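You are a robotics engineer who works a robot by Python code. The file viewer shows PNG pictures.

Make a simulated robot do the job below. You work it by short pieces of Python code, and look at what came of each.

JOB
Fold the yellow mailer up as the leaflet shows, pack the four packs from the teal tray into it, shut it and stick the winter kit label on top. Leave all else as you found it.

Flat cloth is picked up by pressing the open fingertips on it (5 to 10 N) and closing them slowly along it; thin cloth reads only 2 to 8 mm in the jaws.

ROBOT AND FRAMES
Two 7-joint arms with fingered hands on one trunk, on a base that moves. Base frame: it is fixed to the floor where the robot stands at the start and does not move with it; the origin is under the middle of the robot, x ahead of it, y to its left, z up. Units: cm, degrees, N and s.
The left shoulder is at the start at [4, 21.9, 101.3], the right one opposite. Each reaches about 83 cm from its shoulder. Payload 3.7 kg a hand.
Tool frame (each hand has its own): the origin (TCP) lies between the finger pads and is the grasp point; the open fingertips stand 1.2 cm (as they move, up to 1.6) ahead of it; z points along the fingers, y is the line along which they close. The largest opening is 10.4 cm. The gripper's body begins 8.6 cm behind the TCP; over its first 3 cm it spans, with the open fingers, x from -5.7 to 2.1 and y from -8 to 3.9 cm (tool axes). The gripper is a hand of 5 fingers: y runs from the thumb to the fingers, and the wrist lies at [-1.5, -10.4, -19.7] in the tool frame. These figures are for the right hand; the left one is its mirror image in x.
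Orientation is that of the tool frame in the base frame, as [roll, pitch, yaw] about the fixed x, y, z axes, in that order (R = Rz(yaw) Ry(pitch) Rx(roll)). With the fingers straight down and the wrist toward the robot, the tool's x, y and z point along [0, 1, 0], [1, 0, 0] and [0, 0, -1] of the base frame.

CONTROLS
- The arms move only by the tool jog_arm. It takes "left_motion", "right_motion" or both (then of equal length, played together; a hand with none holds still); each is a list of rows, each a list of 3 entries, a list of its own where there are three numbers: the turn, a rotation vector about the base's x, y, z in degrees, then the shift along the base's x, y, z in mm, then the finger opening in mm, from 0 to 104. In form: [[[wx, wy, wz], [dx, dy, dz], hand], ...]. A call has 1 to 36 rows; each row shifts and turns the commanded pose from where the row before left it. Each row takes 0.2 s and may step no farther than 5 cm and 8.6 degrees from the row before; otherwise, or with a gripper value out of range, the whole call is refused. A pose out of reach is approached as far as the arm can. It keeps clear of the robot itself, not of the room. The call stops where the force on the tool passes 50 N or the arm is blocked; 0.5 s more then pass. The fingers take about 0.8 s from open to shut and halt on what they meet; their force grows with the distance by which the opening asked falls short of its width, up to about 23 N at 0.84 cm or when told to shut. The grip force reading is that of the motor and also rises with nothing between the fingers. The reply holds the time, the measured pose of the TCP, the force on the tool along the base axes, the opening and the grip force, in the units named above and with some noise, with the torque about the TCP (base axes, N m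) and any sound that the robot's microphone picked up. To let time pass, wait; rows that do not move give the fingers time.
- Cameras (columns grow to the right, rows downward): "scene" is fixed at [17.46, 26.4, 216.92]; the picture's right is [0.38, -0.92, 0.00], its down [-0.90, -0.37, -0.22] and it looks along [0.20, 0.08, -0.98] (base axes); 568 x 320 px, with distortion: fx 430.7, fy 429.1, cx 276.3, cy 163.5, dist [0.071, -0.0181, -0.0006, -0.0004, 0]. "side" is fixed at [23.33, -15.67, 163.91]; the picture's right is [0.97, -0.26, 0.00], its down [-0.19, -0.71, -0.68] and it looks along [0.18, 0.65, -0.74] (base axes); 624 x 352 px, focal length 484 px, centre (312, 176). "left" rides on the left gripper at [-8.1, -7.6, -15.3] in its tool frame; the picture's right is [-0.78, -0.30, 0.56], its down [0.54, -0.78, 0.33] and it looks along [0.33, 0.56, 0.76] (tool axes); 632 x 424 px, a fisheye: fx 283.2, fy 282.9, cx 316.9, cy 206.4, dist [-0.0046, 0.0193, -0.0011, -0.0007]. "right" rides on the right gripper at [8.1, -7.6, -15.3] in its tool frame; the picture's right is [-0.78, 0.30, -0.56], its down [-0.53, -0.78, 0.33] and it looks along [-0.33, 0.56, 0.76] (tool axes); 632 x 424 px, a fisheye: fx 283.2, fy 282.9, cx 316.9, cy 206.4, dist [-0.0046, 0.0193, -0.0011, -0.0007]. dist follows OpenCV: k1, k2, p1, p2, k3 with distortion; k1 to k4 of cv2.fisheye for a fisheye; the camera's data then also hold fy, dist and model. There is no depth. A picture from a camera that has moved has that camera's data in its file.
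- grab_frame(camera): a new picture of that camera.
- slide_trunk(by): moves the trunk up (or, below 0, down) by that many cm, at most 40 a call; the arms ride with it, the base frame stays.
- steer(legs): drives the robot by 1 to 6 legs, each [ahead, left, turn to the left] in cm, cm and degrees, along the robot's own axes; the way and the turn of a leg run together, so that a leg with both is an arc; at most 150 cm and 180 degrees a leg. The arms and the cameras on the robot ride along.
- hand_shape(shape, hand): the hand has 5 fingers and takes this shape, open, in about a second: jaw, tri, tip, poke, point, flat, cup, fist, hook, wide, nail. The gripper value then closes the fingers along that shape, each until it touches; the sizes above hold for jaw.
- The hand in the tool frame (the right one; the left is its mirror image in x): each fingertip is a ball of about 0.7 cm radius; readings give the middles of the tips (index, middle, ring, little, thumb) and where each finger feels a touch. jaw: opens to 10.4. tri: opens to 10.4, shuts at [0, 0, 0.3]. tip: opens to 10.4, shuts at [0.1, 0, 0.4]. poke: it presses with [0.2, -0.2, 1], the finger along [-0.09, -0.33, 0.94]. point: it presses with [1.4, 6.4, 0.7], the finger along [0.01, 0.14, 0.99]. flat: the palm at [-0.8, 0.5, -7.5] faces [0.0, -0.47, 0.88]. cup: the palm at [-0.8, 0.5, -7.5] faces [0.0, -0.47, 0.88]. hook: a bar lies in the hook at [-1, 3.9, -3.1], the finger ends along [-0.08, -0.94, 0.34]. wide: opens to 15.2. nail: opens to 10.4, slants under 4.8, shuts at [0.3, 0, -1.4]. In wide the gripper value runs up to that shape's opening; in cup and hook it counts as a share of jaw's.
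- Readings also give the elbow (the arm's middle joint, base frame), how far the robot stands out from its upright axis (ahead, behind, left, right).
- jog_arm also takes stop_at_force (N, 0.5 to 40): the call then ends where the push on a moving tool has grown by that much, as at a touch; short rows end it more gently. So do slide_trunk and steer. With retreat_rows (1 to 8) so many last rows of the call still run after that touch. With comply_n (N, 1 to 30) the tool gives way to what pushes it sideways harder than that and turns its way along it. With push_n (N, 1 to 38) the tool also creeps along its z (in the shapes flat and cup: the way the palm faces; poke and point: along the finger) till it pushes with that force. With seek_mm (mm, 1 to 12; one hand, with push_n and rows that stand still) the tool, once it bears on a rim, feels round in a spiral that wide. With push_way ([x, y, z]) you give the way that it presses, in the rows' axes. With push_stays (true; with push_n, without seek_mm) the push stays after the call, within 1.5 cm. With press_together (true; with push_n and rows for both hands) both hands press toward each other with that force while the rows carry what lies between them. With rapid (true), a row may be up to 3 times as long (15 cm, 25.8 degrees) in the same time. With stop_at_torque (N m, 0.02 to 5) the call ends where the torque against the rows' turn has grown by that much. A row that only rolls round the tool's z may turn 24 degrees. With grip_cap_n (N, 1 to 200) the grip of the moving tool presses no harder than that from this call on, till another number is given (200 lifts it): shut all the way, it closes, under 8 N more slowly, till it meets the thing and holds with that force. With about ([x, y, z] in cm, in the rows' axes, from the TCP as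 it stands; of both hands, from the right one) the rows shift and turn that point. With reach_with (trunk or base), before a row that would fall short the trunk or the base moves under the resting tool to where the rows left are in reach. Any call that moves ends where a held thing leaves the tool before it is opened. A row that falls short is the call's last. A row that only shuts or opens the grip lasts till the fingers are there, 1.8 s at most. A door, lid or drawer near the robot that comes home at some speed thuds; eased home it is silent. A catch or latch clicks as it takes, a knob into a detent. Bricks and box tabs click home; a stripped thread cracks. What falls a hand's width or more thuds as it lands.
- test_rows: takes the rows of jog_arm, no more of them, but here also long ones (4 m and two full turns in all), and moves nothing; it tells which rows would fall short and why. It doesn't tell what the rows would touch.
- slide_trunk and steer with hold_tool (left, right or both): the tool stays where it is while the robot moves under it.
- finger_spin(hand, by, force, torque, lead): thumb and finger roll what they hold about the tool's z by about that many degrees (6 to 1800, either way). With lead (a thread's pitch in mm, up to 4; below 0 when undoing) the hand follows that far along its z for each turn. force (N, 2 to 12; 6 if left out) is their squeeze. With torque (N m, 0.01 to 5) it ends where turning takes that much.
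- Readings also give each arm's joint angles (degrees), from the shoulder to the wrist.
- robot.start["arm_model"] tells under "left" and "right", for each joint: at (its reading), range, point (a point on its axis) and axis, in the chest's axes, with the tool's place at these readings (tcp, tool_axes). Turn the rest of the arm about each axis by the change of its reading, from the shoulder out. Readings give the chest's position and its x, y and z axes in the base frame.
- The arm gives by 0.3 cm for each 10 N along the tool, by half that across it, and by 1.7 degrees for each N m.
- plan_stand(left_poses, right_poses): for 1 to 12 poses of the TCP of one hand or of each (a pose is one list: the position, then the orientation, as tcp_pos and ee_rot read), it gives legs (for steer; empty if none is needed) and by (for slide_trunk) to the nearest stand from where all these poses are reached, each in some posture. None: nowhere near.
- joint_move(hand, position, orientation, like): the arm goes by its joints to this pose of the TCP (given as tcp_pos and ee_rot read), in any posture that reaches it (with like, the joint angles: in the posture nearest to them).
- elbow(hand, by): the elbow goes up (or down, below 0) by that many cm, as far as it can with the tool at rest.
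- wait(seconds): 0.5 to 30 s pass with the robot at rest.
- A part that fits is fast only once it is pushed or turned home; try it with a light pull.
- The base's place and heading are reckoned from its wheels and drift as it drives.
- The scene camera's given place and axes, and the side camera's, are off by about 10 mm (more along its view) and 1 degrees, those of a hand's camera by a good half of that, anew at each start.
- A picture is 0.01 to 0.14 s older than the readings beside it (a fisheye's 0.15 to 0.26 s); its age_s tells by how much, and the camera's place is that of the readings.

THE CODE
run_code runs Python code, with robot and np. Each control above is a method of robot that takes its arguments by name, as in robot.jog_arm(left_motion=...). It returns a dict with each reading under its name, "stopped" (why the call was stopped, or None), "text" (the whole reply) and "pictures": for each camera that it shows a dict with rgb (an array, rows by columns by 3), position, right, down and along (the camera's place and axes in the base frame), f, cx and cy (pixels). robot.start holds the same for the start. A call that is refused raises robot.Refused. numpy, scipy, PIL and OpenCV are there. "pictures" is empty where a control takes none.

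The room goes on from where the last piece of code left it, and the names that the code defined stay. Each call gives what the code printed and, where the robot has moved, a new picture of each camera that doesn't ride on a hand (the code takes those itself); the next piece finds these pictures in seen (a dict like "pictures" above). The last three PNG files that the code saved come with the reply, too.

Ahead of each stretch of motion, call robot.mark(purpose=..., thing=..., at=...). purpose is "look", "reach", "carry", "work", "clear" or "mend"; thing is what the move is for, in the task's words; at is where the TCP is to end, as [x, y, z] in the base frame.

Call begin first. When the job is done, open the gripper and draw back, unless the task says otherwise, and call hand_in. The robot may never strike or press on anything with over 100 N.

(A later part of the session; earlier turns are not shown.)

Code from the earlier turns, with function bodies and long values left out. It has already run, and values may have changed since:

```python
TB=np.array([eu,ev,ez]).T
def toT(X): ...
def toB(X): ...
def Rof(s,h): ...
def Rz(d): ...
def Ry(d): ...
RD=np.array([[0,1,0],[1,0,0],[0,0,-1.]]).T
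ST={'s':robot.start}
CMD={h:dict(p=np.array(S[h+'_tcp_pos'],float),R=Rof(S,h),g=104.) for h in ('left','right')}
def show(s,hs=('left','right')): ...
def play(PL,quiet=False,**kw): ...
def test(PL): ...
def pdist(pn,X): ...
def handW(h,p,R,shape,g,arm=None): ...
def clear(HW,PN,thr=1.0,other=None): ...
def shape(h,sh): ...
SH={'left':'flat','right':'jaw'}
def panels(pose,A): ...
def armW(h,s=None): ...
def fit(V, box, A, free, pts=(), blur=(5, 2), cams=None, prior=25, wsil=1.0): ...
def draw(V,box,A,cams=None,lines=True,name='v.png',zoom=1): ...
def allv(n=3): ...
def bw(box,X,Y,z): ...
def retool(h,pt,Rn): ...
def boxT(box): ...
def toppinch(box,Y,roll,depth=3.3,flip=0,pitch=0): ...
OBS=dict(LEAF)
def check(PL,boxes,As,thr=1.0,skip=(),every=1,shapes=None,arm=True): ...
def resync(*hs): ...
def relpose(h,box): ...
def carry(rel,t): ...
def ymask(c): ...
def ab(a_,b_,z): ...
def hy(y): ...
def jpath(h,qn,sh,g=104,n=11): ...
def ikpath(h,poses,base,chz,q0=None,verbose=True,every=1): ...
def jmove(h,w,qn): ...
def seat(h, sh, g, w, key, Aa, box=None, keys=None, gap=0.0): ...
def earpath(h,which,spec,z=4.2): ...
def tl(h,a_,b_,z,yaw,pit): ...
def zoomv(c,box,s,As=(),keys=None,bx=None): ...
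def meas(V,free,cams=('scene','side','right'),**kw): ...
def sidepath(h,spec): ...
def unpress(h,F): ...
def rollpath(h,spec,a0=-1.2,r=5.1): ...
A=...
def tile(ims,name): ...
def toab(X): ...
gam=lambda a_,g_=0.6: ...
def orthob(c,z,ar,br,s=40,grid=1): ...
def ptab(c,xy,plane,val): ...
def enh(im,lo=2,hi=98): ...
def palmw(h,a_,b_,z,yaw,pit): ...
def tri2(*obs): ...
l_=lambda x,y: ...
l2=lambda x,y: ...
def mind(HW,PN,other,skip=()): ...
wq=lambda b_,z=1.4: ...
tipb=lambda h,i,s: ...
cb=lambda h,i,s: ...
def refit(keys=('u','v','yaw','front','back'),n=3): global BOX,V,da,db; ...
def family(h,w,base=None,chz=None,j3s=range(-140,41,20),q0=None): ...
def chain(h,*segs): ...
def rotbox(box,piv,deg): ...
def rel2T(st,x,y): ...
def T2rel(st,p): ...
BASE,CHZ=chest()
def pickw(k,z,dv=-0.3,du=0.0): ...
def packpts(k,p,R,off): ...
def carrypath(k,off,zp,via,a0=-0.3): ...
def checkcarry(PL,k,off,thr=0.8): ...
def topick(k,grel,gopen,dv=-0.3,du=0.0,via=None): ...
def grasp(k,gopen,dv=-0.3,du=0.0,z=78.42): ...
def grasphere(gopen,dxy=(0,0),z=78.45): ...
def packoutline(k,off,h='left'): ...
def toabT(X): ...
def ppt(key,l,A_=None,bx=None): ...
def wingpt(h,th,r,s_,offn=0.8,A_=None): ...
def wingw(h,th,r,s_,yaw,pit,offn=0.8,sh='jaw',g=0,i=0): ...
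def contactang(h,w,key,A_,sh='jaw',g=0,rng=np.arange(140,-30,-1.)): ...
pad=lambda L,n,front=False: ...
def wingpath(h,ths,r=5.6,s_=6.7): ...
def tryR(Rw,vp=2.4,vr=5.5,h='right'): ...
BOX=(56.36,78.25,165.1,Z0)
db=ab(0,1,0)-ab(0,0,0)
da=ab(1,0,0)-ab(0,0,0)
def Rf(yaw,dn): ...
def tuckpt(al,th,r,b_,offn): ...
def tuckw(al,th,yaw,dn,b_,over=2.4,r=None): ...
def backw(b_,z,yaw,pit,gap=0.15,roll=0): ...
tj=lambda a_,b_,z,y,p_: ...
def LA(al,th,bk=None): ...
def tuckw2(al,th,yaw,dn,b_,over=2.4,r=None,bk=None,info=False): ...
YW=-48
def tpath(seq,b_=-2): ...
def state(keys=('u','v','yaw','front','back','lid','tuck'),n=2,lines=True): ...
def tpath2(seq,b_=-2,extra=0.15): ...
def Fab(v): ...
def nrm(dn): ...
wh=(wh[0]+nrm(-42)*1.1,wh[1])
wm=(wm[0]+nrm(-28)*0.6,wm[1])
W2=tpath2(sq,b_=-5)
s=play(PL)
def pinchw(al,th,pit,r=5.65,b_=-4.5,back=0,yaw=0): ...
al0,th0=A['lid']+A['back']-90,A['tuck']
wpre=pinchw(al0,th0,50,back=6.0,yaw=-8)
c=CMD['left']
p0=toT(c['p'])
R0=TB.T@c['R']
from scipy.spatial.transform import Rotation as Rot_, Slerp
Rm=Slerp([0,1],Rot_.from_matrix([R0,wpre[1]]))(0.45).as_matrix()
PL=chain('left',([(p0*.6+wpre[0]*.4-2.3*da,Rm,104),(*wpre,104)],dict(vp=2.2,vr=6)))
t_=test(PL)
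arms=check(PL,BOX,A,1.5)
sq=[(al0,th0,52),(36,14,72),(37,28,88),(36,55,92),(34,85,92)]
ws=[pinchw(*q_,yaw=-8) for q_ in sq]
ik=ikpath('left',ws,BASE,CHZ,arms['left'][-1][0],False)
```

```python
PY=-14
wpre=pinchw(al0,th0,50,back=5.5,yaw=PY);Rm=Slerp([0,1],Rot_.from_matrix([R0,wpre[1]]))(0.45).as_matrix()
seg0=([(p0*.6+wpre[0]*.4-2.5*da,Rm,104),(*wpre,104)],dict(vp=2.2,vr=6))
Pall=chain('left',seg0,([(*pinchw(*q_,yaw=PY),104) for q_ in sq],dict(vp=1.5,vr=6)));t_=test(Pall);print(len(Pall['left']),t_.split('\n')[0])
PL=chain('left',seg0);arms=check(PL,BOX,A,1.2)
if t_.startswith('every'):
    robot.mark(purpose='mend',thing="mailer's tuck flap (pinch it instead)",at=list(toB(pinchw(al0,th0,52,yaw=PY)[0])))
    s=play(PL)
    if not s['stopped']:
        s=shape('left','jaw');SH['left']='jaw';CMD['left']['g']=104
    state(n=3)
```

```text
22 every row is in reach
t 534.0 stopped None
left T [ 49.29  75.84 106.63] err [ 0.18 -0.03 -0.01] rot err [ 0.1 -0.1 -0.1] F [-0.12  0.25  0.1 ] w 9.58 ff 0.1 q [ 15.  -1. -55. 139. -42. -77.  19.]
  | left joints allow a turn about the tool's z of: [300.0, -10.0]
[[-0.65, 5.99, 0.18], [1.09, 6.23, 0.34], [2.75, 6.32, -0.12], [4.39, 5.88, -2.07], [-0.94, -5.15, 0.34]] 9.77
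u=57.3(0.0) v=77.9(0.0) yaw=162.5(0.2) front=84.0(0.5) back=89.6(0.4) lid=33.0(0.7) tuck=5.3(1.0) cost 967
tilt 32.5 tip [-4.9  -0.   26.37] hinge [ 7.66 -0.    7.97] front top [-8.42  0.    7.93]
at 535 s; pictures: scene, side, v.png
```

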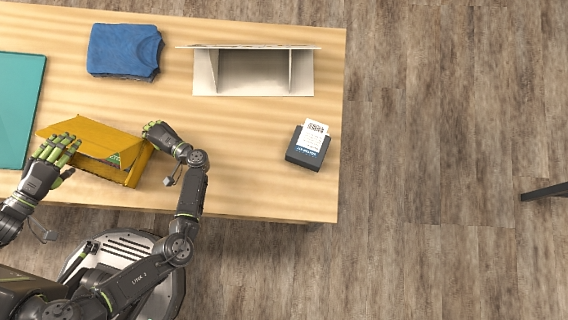

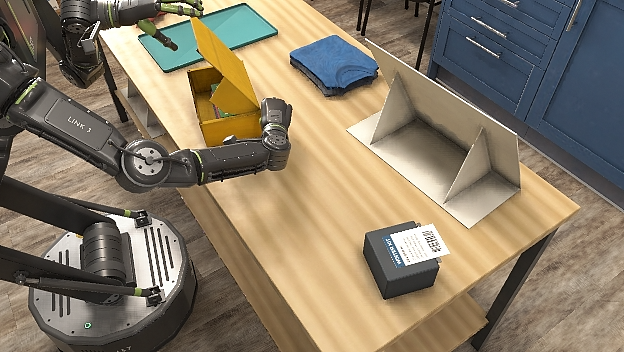

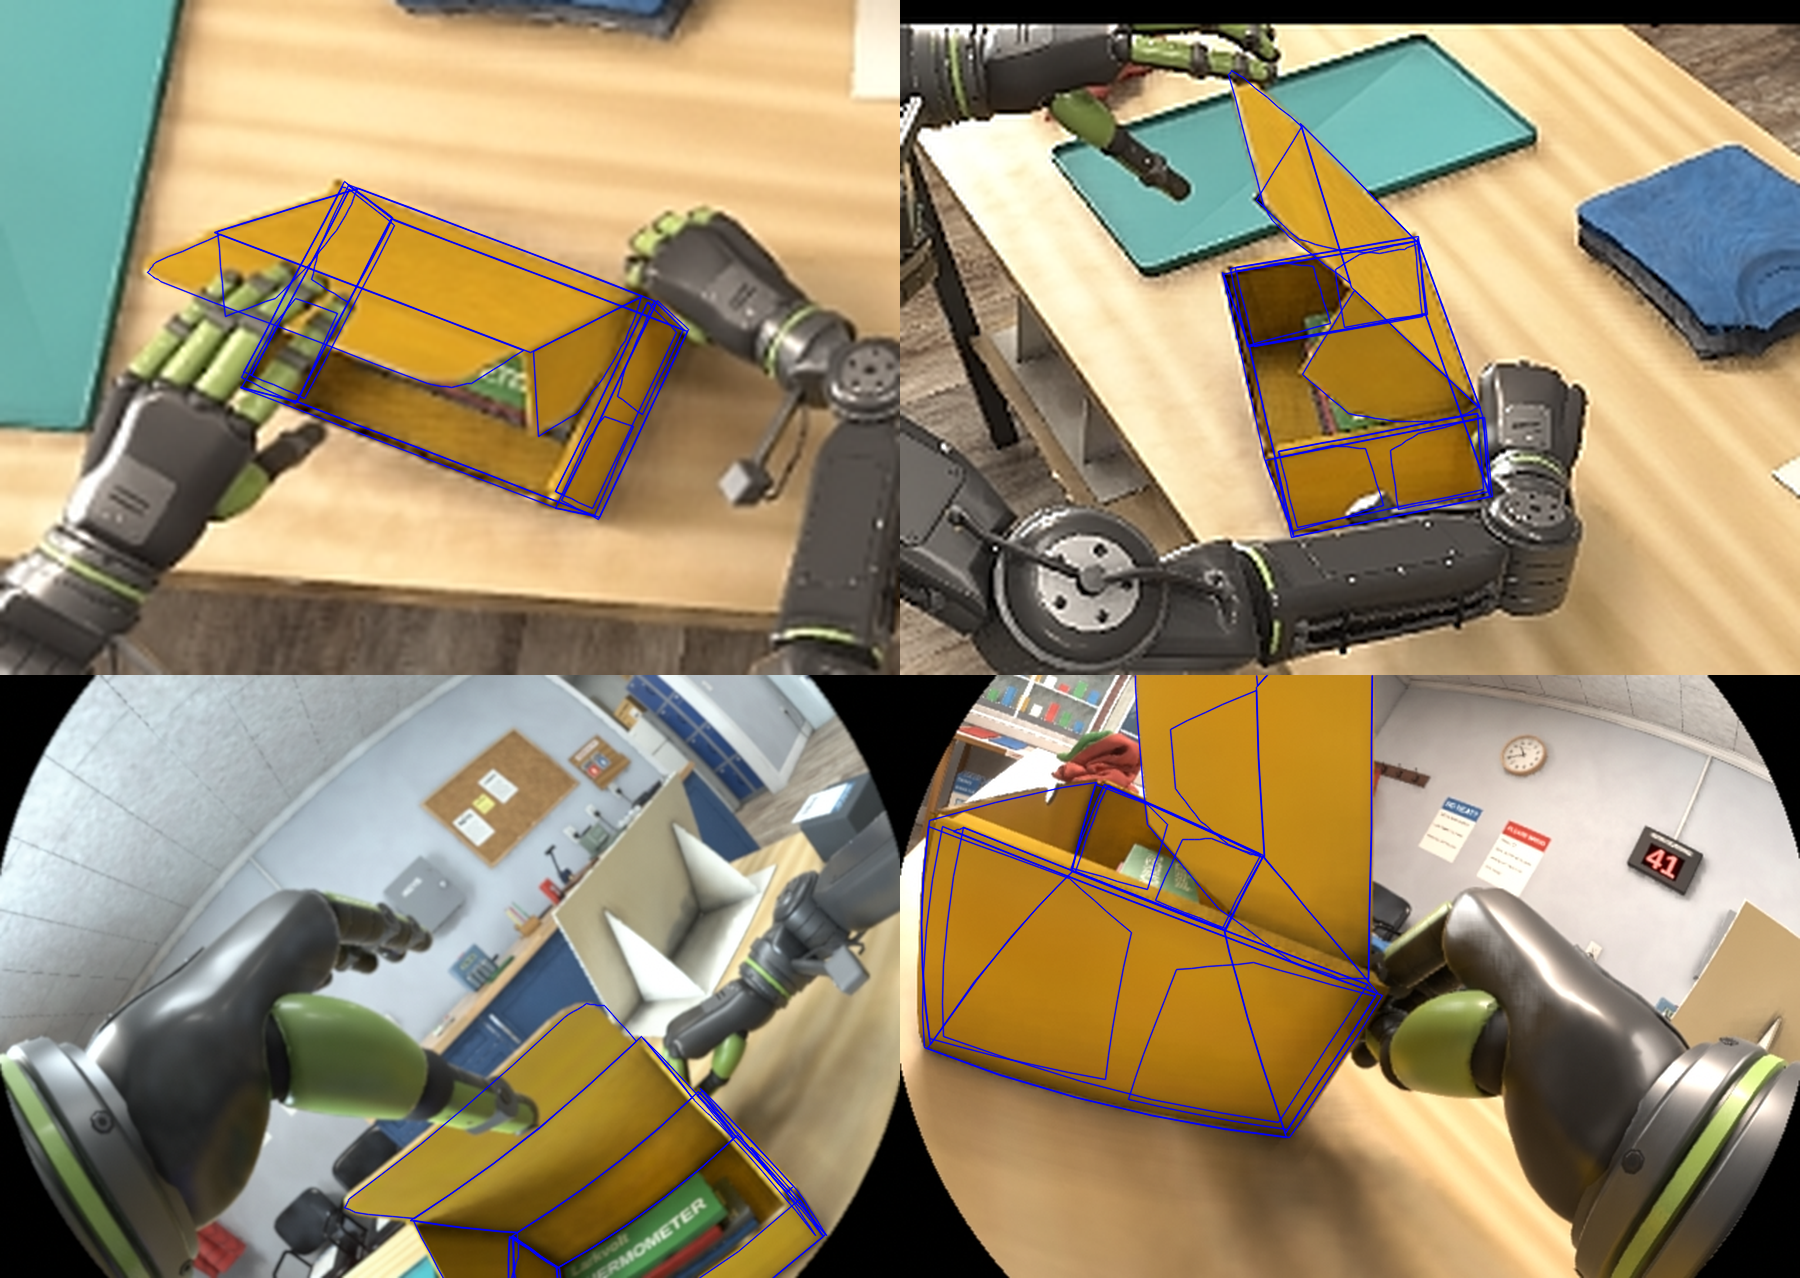

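```python
al0,th0=A['lid']+A['back']-90,A['tuck'];RP=5.5
wg=pinchw(al0,th0,52,r=RP,yaw=PY)
Pg=chain('left',([(*wg,28)],dict(vp=1.6)))['left'];Pg+= [(Pg[-1][0],Pg[-1][1],0)]*3
print(len(Pg),[round(g) for p,R,g in Pg])
s=play({'left':Pg},grip_cap_n=200);print(s['left_fingertips'],'F',Fab(s['left_ft_force']))
print([toab(np.array(s['left_tcp_pos'])+Rof(s,'left')@np.array(t)).round(2) for t in (s.get('left_touch') or []) if t is not None])
state(('back','lid','tuck'))
```

```text
8 [94, 77, 55, 38, 28, 0, 0, 0]
t 539.6 stopped None
left T [ 52.18  74.79 101.99] err [ 0.02 -0.03  0.08] rot err [ 0.1  0.1 -0.2] F [ 0.31 -1.27 -1.  ] w 0.0 ff 23.1 q [ 12.   5. -54. 131. -44. -65.  30.]
  | left_mean force: [0.34, -0.16, 0.08]
  | left_touch: [[-0.63, -0.01, 0.3], [0.9, -0.29, 0.22], [2.7, -0.61, -0.1], -, [0.01, -0.46, 0.38]]
  | right_mean force: [-0.24, 0.12, -0.12]
  | left joints allow a turn about the tool's z of: [300.0, -20.0]
[[-0.54, 0.38, 0.34], [1.01, 0.23, 0.31], [2.85, -0.08, 0.05], [4.16, 0.2, -1.13], [-0.1, -0.94, 0.16]] F [ 0.67 -1.12 -1.  ]
[array([-3.79, -5.13, 24.78]), array([-3.79, -3.57, 24.91]), array([-3.95, -1.75, 25.21]), array([-3.9 , -4.4 , 24.51])]
back=87.8(0.4) lid=36.9(0.6) tuck=0.1(1.0) cost 1208
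tilt 34.7 tip [-4.79  0.   26.3 ] hinge [ 7.91 -0.    7.96] front top [-8.42  0.    7.93]
at 540 s; pictures: scene, side, v.png
```

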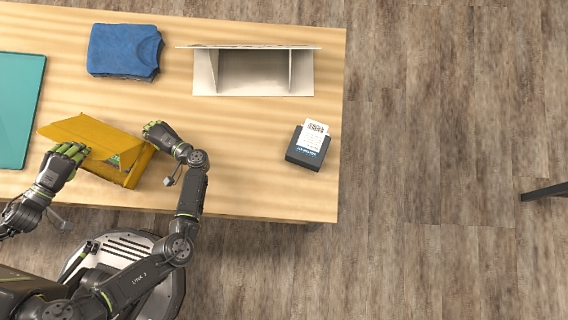

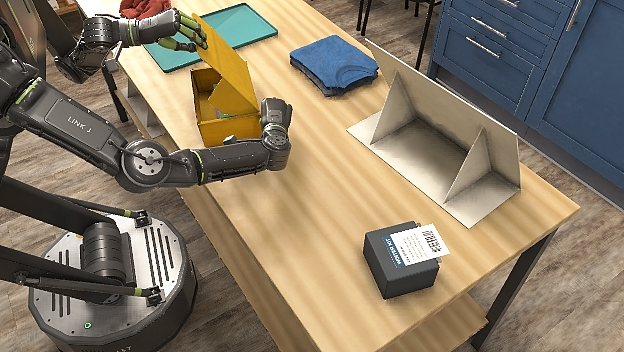

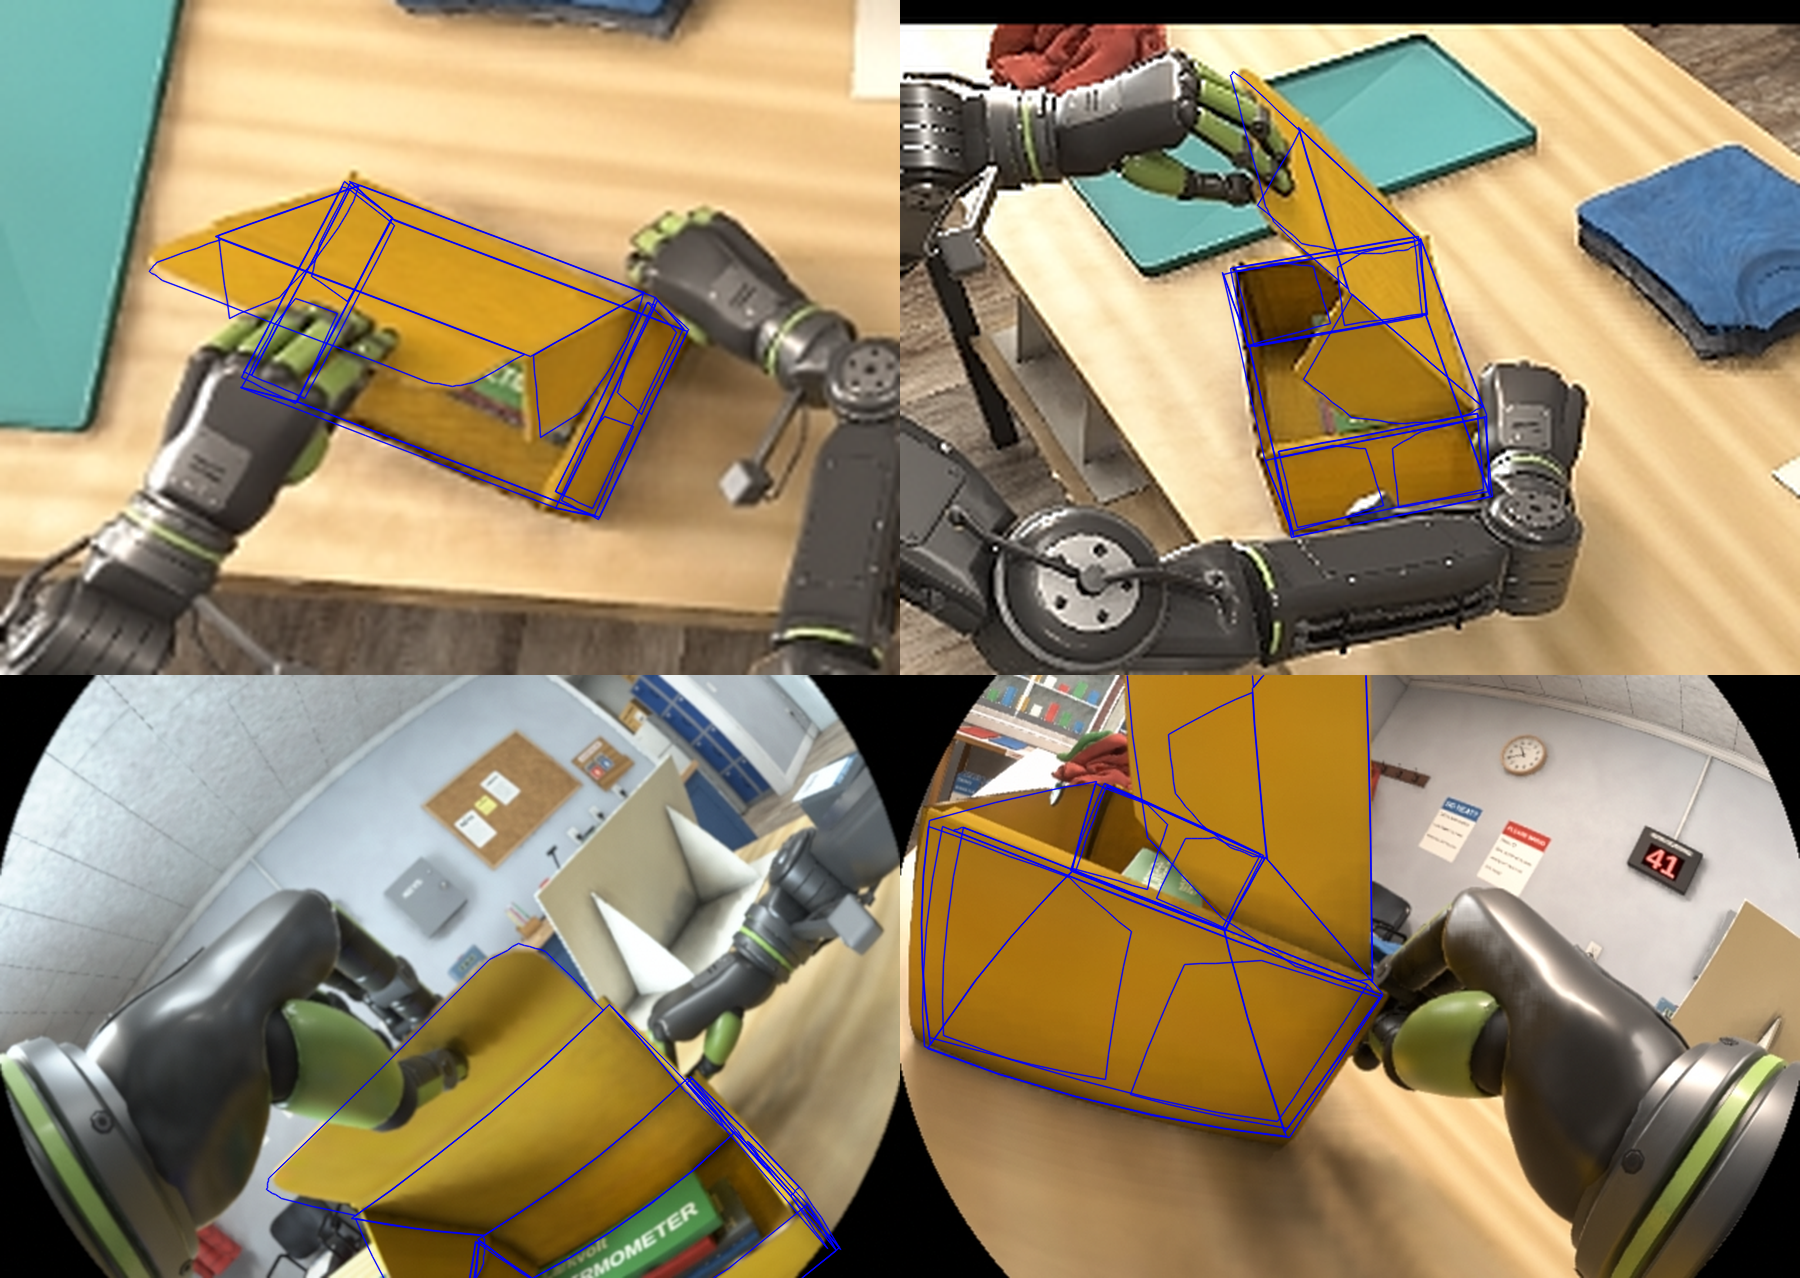

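```python
state(n=3);print(BOX)
s=ST['s'];M=panels(BOX,A)['tuck'][0]
for t in s['left_touch']:
    if t is not None: print(((toT(np.array(s['left_tcp_pos'])+Rof(s,'left')@np.array(t))-M[:3,3])@M[:3,:3]).round(2))
print(mind(armW('right'),panels(BOX,A),None))
```

```text
u=57.4(0.0) v=77.6(0.0) yaw=158.9(0.2) front=84.5(0.6) back=89.1(0.4) lid=33.0(0.6) tuck=8.5(1.1) cost 975
tilt 32.1 tip [-5.03  0.   26.19] hinge [7.72 0.   7.97] front top [-8.36 -0.    7.93]
(np.float64(57.362521558524335), np.float64(77.5961572990085), np.float64(158.92761256764032), 76.9)
[ 5.53 -5.08 -0.12]
[ 5.69 -3.53 -0.14]
[ 6.1  -1.72 -0.12]
[ 5.42 -4.36  0.17]
[(0.3, 'sideP~thumb1'), (0.5, 'back~thumb1'), (0.5, 'beP~thumb1')]
at 540 s; pictures: v.png
```

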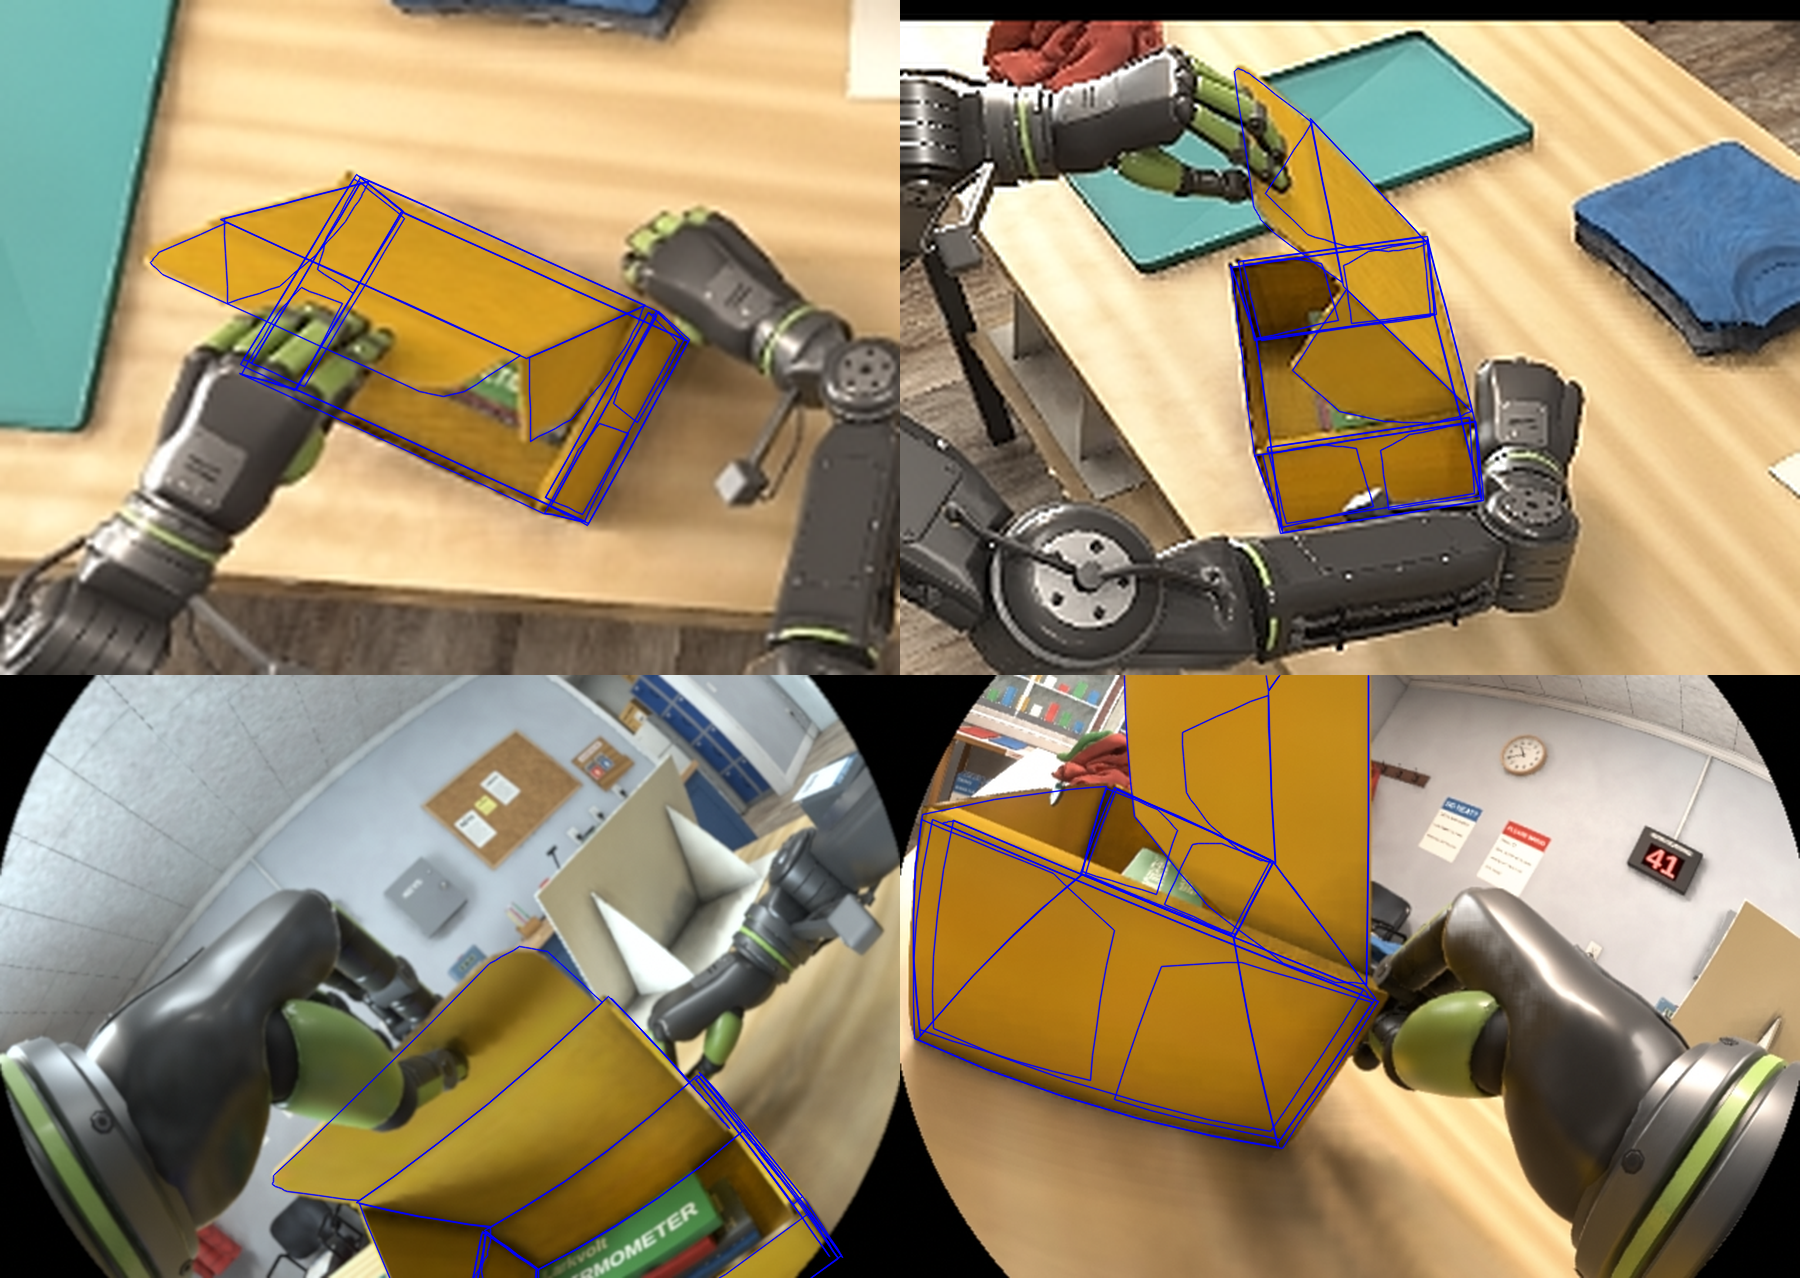

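```python
def pinchrel():
    c=CMD['left'];R=TB.T@c['R'];M=panels(BOX,A)['tuck'][0];t=toT(c['p'])+R@[0,0,0.3];return ((t-M[:3,3])@M[:3,:3]),R
PLOC,RPIN=pinchrel();print(PLOC.round(2));PIT0=52
def pinchw2(al,th,pit,bk=None):
    M=panels(BOX,LA(al,th,bk))['tuck'][0];R=Rz(hy(0))@Ry(-(pit-PIT0))@Rz(-hy(0))@RPIN;return (M[:3,3]+M[:3,:3]@PLOC-R@[0,0,0.3],R,0)
PL=chain('left',([pinchw2(*q_) for q_ in((37,16,72),(38,32,86,88),(37,52,91,87))],dict(vp=1.0,vr=5)));t_=test(PL);print(len(PL['left']),t_.split('\n')[0])
robot.mark(purpose='work',thing="mailer's tuck flap",at=list(pinchw2(34,85,92)[0]@TB.T))
def rep(s):
    print('F',Fab(s['left_ft_force']),'FR',Fab(s['right_ft_force']),'tcp',toab(s['left_tcp_pos']).round(2))
    print([toab(np.array(s['left_tcp_pos'])+Rof(s,'left')@np.array(t)).round(2) for t in (s.get('left_touch') or []) if t is not None])
if t_.startswith('every'):
    s=play(PL);show(s,['right']);rep(s);A.update(LA(38,45));state()
```

```text
[ 5.54 -4.45 -0.18]
10 every row is in reach
t 542.1 stopped None
left T [49.31 75.87 97.32] err [-0.16  0.02  0.37] rot err [ 0.  -0.5 -0.4] F [-5.88  3.81  5.8 ] w 0.0 ff 22.6 q [   9.   18.  -67.  103. -118.  -62.   98.]
  | left_touch: [[-0.51, 0.05, 0.34], [0.92, -0.23, 0.14], [2.72, -0.48, -0.12], -, [0.06, -0.38, 0.34]]
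  | right_touch: [[1.24, -0.3, -0.25], -, -, -, -]
  | left joints allow a turn about the tool's z of: [50.0, -80.0]
t 542.1 stopped None
right T [63.19 65.54 81.28] err [ 0.09 -0.13  0.13] rot err [ 0.2 -0.1 -0.1] F [ 8.01 -2.85 -0.2 ] w 0.01 ff 23.1 q [ 44.  25. -51.  46. 138. -58. -96.]
  | left_touch: [[-0.51, 0.05, 0.34], [0.92, -0.23, 0.14], [2.72, -0.48, -0.12], -, [0.06, -0.38, 0.34]]
  | right_touch: [[1.24, -0.3, -0.25], -, -, -, -]
  | left joints allow a turn about the tool's z of: [50.0, -80.0]
F [-6.86  1.44  5.8 ] FR [ 8.5   0.22 -0.2 ] tcp [-6.89 -4.51 20.42]
[array([-6.53, -5.  , 20.37]), array([-6.79, -3.56, 20.39]), array([-7.13, -1.75, 20.5 ]), array([-6.55, -4.36, 20.07])]
u=58.2(0.0) v=77.7(0.0) yaw=159.3(0.2) front=85.1(0.6) back=89.9(0.4) lid=41.0(0.5) tuck=36.1(1.1) cost 90
tilt 40.8 tip [-9.36  0.   20.87] hinge [7.62 0.   7.97] front top [-8.28 -0.    7.94]
at 542 s; pictures: scene, side, v.png
```

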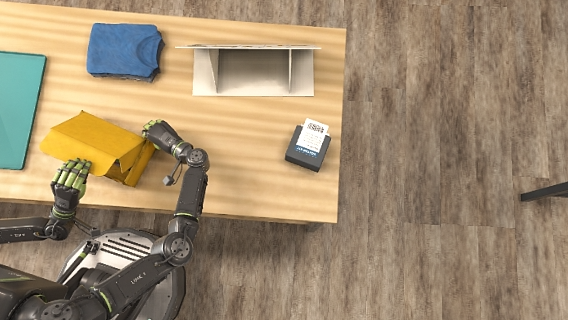

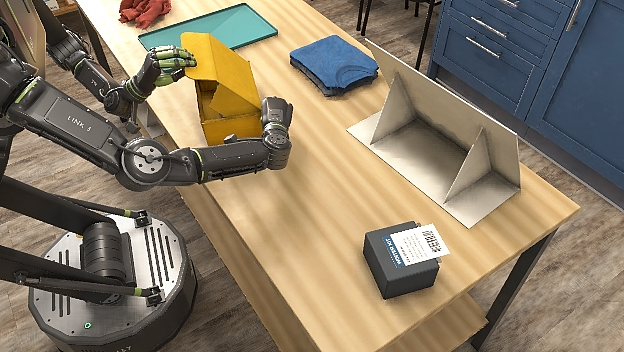

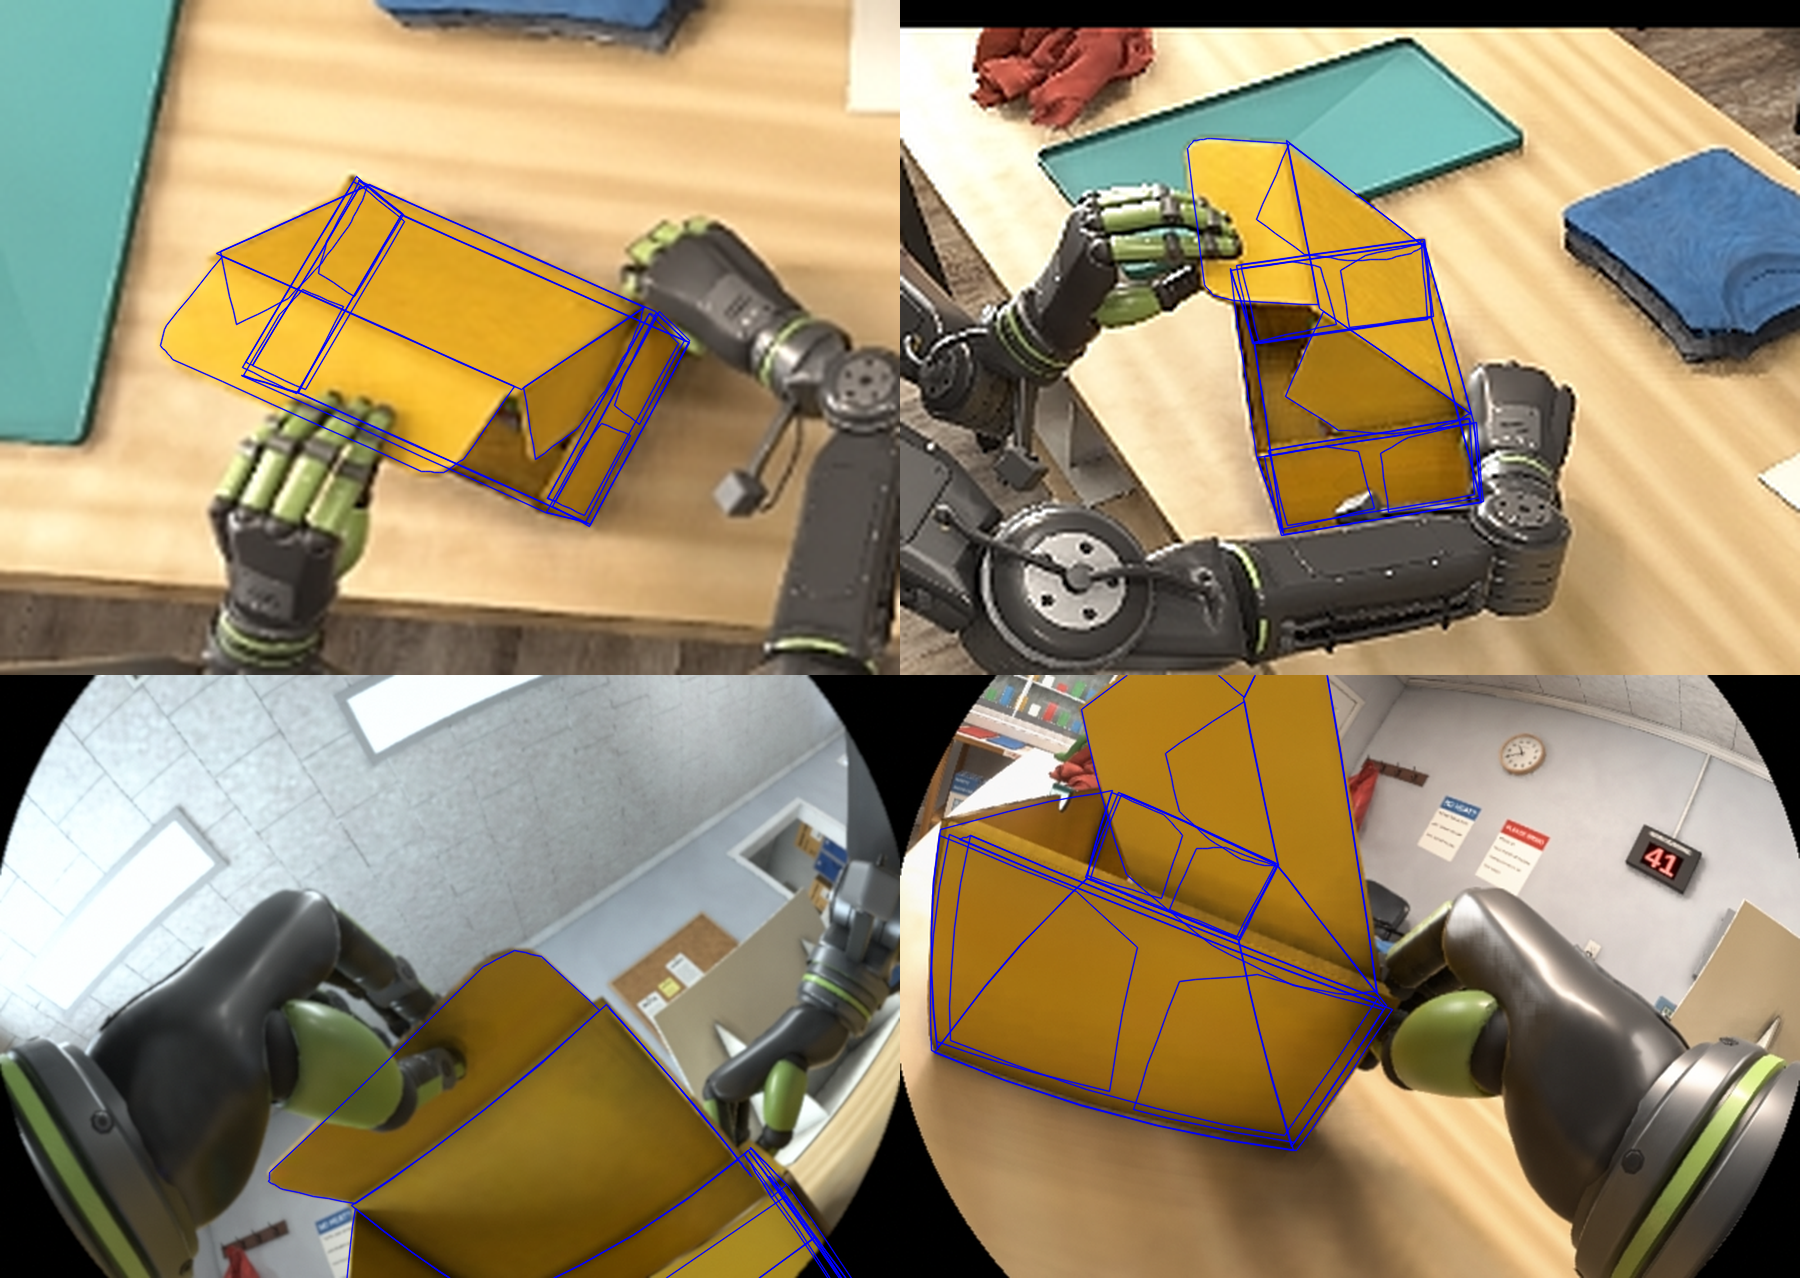

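```python
PLOC[1]=pinchrel()[0][1];print(pinchrel()[0].round(2))
sq=[(37,58,93,90),(34,75,94,90),(33,88,95,90)]
PL=chain('left',([pinchw2(*q_) for q_ in sq],dict(vp=0.9,vr=5)));t_=test(PL);print(len(PL['left']),t_.split('\n')[0]);_=check(PL,BOX,LA(33,88),2.0,skip=('tuck',))
if t_.startswith('every'):
    s=play(PL);show(s,['right']);rep(s);A.update(LA(34,82));state()
```

```text
[ 5.26 -4.79  0.32]
5 every row is in reach
t 543.7 stopped None
left T [50.86 75.26 95.15] err [-0.44  0.11  0.6 ] rot err [-0.6 -1.4 -0.3] F [-5.54  3.59  8.4 ] w 0.0 ff 23.5 q [  13.   15.  -68.   91. -123.  -69.  107.]
  | left_touch: [[-0.46, 0.2, 0.61], [0.83, 0.08, 0.91], [2.68, -0.6, 0.14], -, [0.03, -0.38, 0.14]]
  | right_touch: [[1.49, 1.4, -3.3], -, -, -, -]
  | left joints allow a turn about the tool's z of: [60.0, -80.0]
t 543.7 stopped None
right T [63.1  65.6  81.35] err [ 0.   -0.07  0.2 ] rot err [ 0.2  0.  -0. ] F [ 4.75 -2.79 -0.5 ] w 0.01 ff 23.1 q [ 44.  25. -51.  46. 138. -58. -96.]
  | left_touch: [[-0.46, 0.2, 0.61], [0.83, 0.08, 0.91], [2.68, -0.6, 0.14], -, [0.03, -0.38, 0.14]]
  | right_touch: [[1.49, 1.4, -3.3], -, -, -, -]
  | left joints allow a turn about the tool's z of: [60.0, -80.0]
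F [-6.45  1.39  8.4 ] FR [ 5.43 -0.93 -0.5 ] tcp [-6.05 -4.86 18.25]
[array([-5.44, -5.32, 18.42]), array([-5.21, -4.02, 18.59]), array([-6.01, -2.11, 18.2 ]), array([-5.88, -4.75, 17.9 ])]
u=58.0(0.0) v=77.5(0.0) yaw=159.2(0.2) front=85.0(0.6) back=87.4(0.4) lid=37.1(0.7) tuck=79.8(0.8) cost 206
tilt 34.5 tip [-7.27  0.   17.06] hinge [ 7.95 -0.    7.96] front top [-8.29  0.    7.94]
at 544 s; pictures: scene, side, v.png
```

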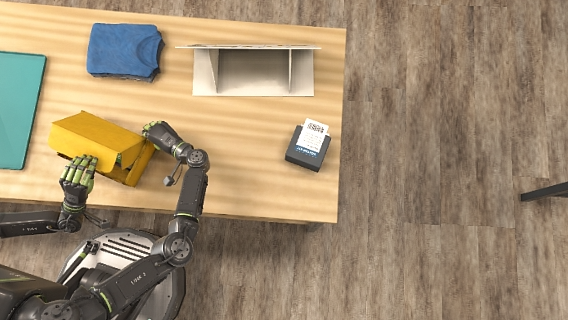

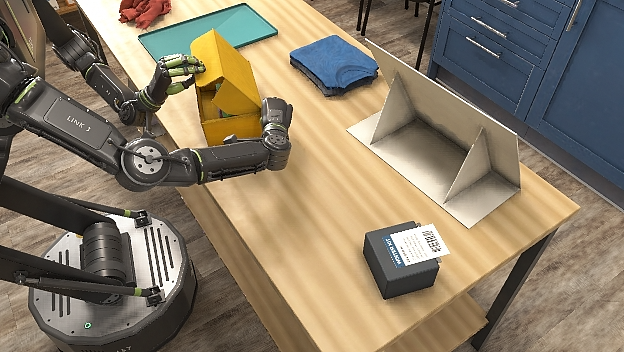

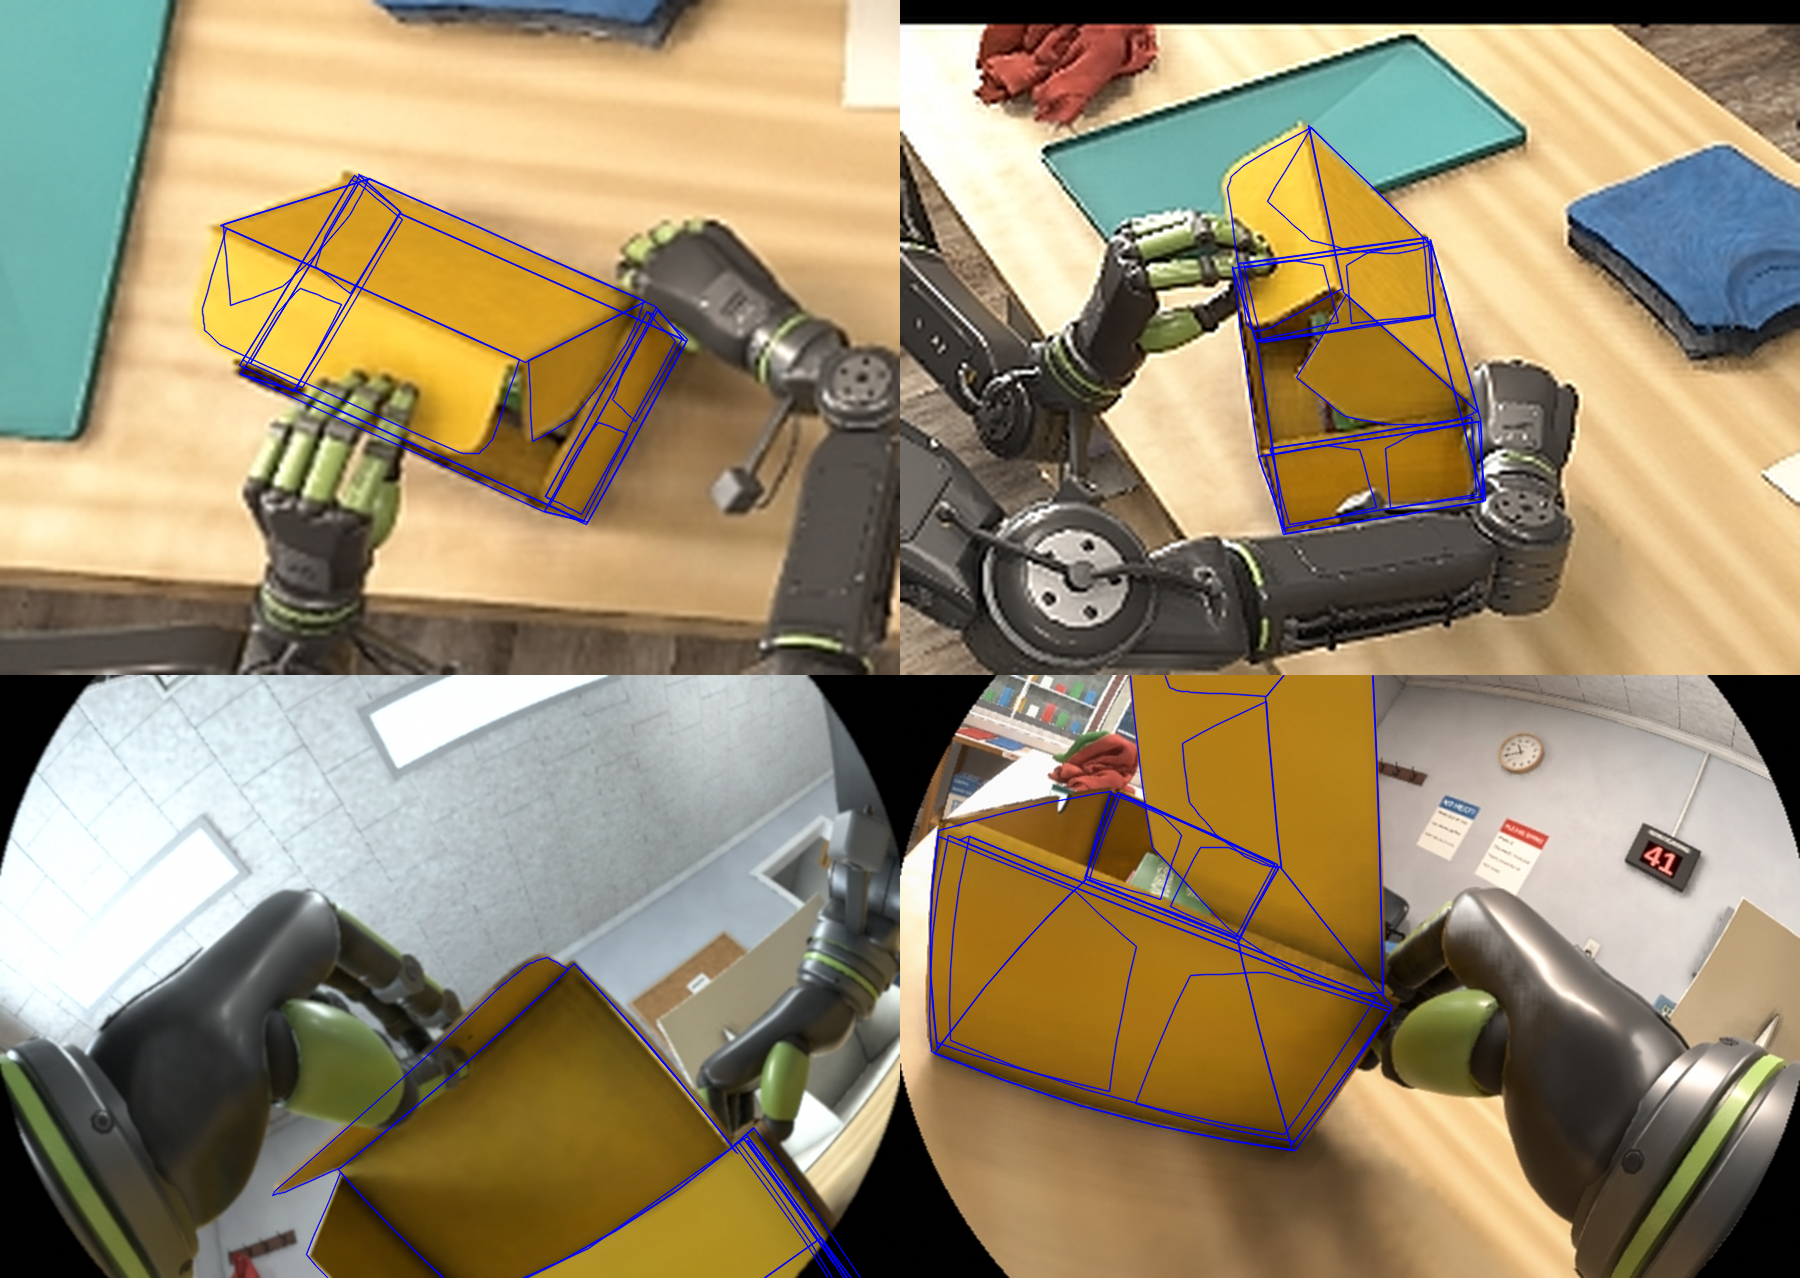

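```python
def Rj(pit,yaw=-12): return Rz(hy(0))@Ry(-pit)@Rz(yaw)@RD
TS=np.array([0.1,0.3,0.33])      # middle of the shut index and middle tips, left tool frame
def facew(al,th,pit,r=5.0,b_=-5.5,offn=0.85,bk=None):
    M=panels(BOX,LA(al,th,bk))['tuck'][0];R=Rj(pit);return (M[:3,3]+M[:3,0]*r+db*b_-M[:3,2]*offn-R@TS,R,0)
w1=pinchw2(33,64,90);w2=pinchw2(32,52,82)
M=panels(BOX,LA(32,50))['tuck'][0]
w3=(M[:3,3]+M[:3,0]*9.6+db*-4.8,Rj(68),30);w4=(M[:3,3]+M[:3,0]*9.6+db*-5.2-M[:3,2]*2.6,Rj(52),0);w5=facew(32,50,40,offn=2.8)
PL=chain('left',([(*w1[:2],12),(*w2[:2],30),w3,w4,w5],dict(vp=1.6,vr=6)));t_=test(PL);print(len(PL['left']),t_.split('\n')[0]);print([round(g) for p,R,g in PL['left']])
arms=check(PL,BOX,LA(32,48),0.6);print(arms['left'][-1][0].round())
sq=[(32,50,40,5.2),(38,68,44,5.1),(46,84,50,5.0),(56,98,56,4.9),(68,97,60,4.8)]
ws=[facew(al,th,p_,r,bk=88) for al,th,p_,r in sq];ik=ikpath('left',[w[:2] for w in ws],BASE,CHZ,arms['left'][-1][0],False)
for w,k,q_ in zip(ws,ik,sq):
    HW=handW('left',w[0],w[1],'jaw',0,k[2]);PN=panels(BOX,LA(q_[0],q_[1],88));X,rr,N=HW;d=pdist(PN['tuck'],X)-rr
    print(toabT(w[0]).round(1),'tucktip',toabT(ppt('tuck',[7.5,0,0],LA(q_[0],q_[1],88))).round(1),k[0].round(),np.round(k[1],1),{str(n):round(float(d[N==n].min()),2) for n in dict.fromkeys(N) if d[N==n].min()<.4},clear(HW,{k_:v for k_,v in {**PN,**OBS}.items() if k_!='tuck'},2.0,armW('right')))
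```

```text
12 every row is in reach
[4, 11, 23, 30, 30, 29, 18, 7, 0, 0, 0, 0]
0 left ['ring2~tuck -0.4']
1 left ['index3~tuck -0.8']
2 left ['index3~tuck 0.1']
[ 17.   2. -51. 131. -31. -78.  25.]
[-5.5 -5.5 22.1] tucktip [-7.4  0.  21.6] [ 14.   4. -52. 130. -33. -75.  27.] [0. 0.] {'index3': 0.19, 'thumb2': -0.28, 'thumb3': -0.74} []
[-6.8 -5.5 19.1] tucktip [-8.4  0.  17.6] [  8.   9. -56. 129. -42. -66.  35.] [0. 0.] {'index3': 0.1, 'middle3': 0.27, 'thumb3': -0.44} []
[-7.6 -5.5 15.7] tucktip [-8.5  0.  13.4] [  3.  13. -59. 123. -57. -56.  49.] [0. 0.] {'index3': 0.02, 'middle3': 0.09, 'thumb3': -0.11} []
[-7.8 -5.5 12.1] tucktip [-7.7 -0.   9.5] [  2.  16. -62. 115. -74. -52.  68.] [0. 0.] {'index3': -0.05, 'middle3': -0.1, 'ring3': 0.23, 'thumb3': 0.23} []
[-8.4 -5.5  9. ] tucktip [-7.8 -0.   6.3] [  3.  18. -66. 107. -87. -54.  82.] [0. 0.] {'index3': -0.08, 'middle3': -0.17, 'ring3': 0.1, 'thumb3': 0.36} ['thumb3~front -0.5', 'ring2~lid 1.7']
at 544 s; pictures: scene, side
```

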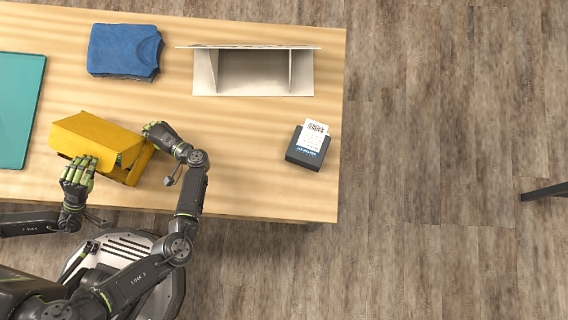

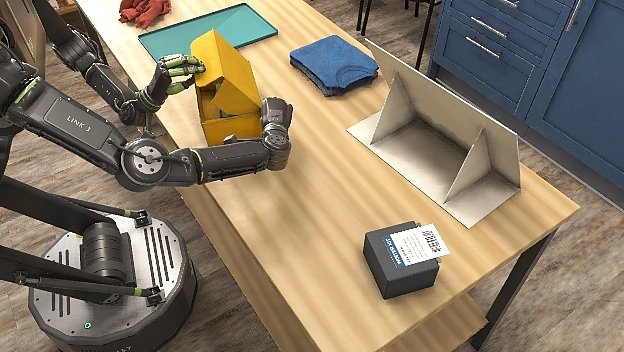

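```python
robot.mark(purpose='clear',thing="mailer's tuck flap",at=list(PL['left'][-1][0]))
s=play({'left':PL['left'][:4]},quiet=True);print(s['stopped'],s['left_gripper_width'])
if s['stopped']:
    s=play({'left':PL['left'][2:4]},quiet=True);print(s['stopped'],s['left_gripper_width'])
robot.mark(purpose='reach',thing="mailer's tuck flap, outer face",at=list(PL['left'][-1][0]))
s=play({'left':PL['left'][4:]});show(s,['right']);rep(s);print(s['left_fingertips']);A.update(LA(32,50));state(n=3)
```

```text
None 3.07
t 547.5 stopped None
left T [ 51.41  74.   100.98] err [-0.08 -0.05  0.05] rot err [-0.1 -0.  -0. ] F [-0.79  0.48  0.4 ] w 0.0 ff 23.1 q [ 18.   2. -52. 131. -30. -78.  26.]
  | left joints allow a turn about the tool's z of: [290.0, -20.0]
t 547.5 stopped None
right T [63.07 65.59 81.13] err [-0.03 -0.08 -0.02] rot err [ 0.1 -0.  -0. ] F [-0.6  -0.22 -0.5 ] w 0.01 ff 22.9 q [ 44.  26. -51.  48. 138. -58. -96.]
  | left joints allow a turn about the tool's z of: [290.0, -20.0]
F [-0.91  0.17  0.4 ] FR [-0.49 -0.42 -0.5 ] tcp [-4.96 -5.61 24.08]
[]
[[-0.63, 0.31, 0.36], [1.16, 0.14, 0.4], [2.8, 0.4, 0.02], [4.15, 0.6, -1.18], [0.01, -0.5, 0.11]]
u=57.9(0.0) v=77.6(0.0) yaw=158.4(0.3) front=83.9(0.6) back=88.1(0.4) lid=32.7(0.6) tuck=47.4(1.3) cost 1221
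tilt 30.8 tip [-7.05 -0.   22.23] hinge [ 7.86 -0.    7.97] front top [-8.43  0.    7.93]
at 547 s; pictures: scene, side, v.png
```

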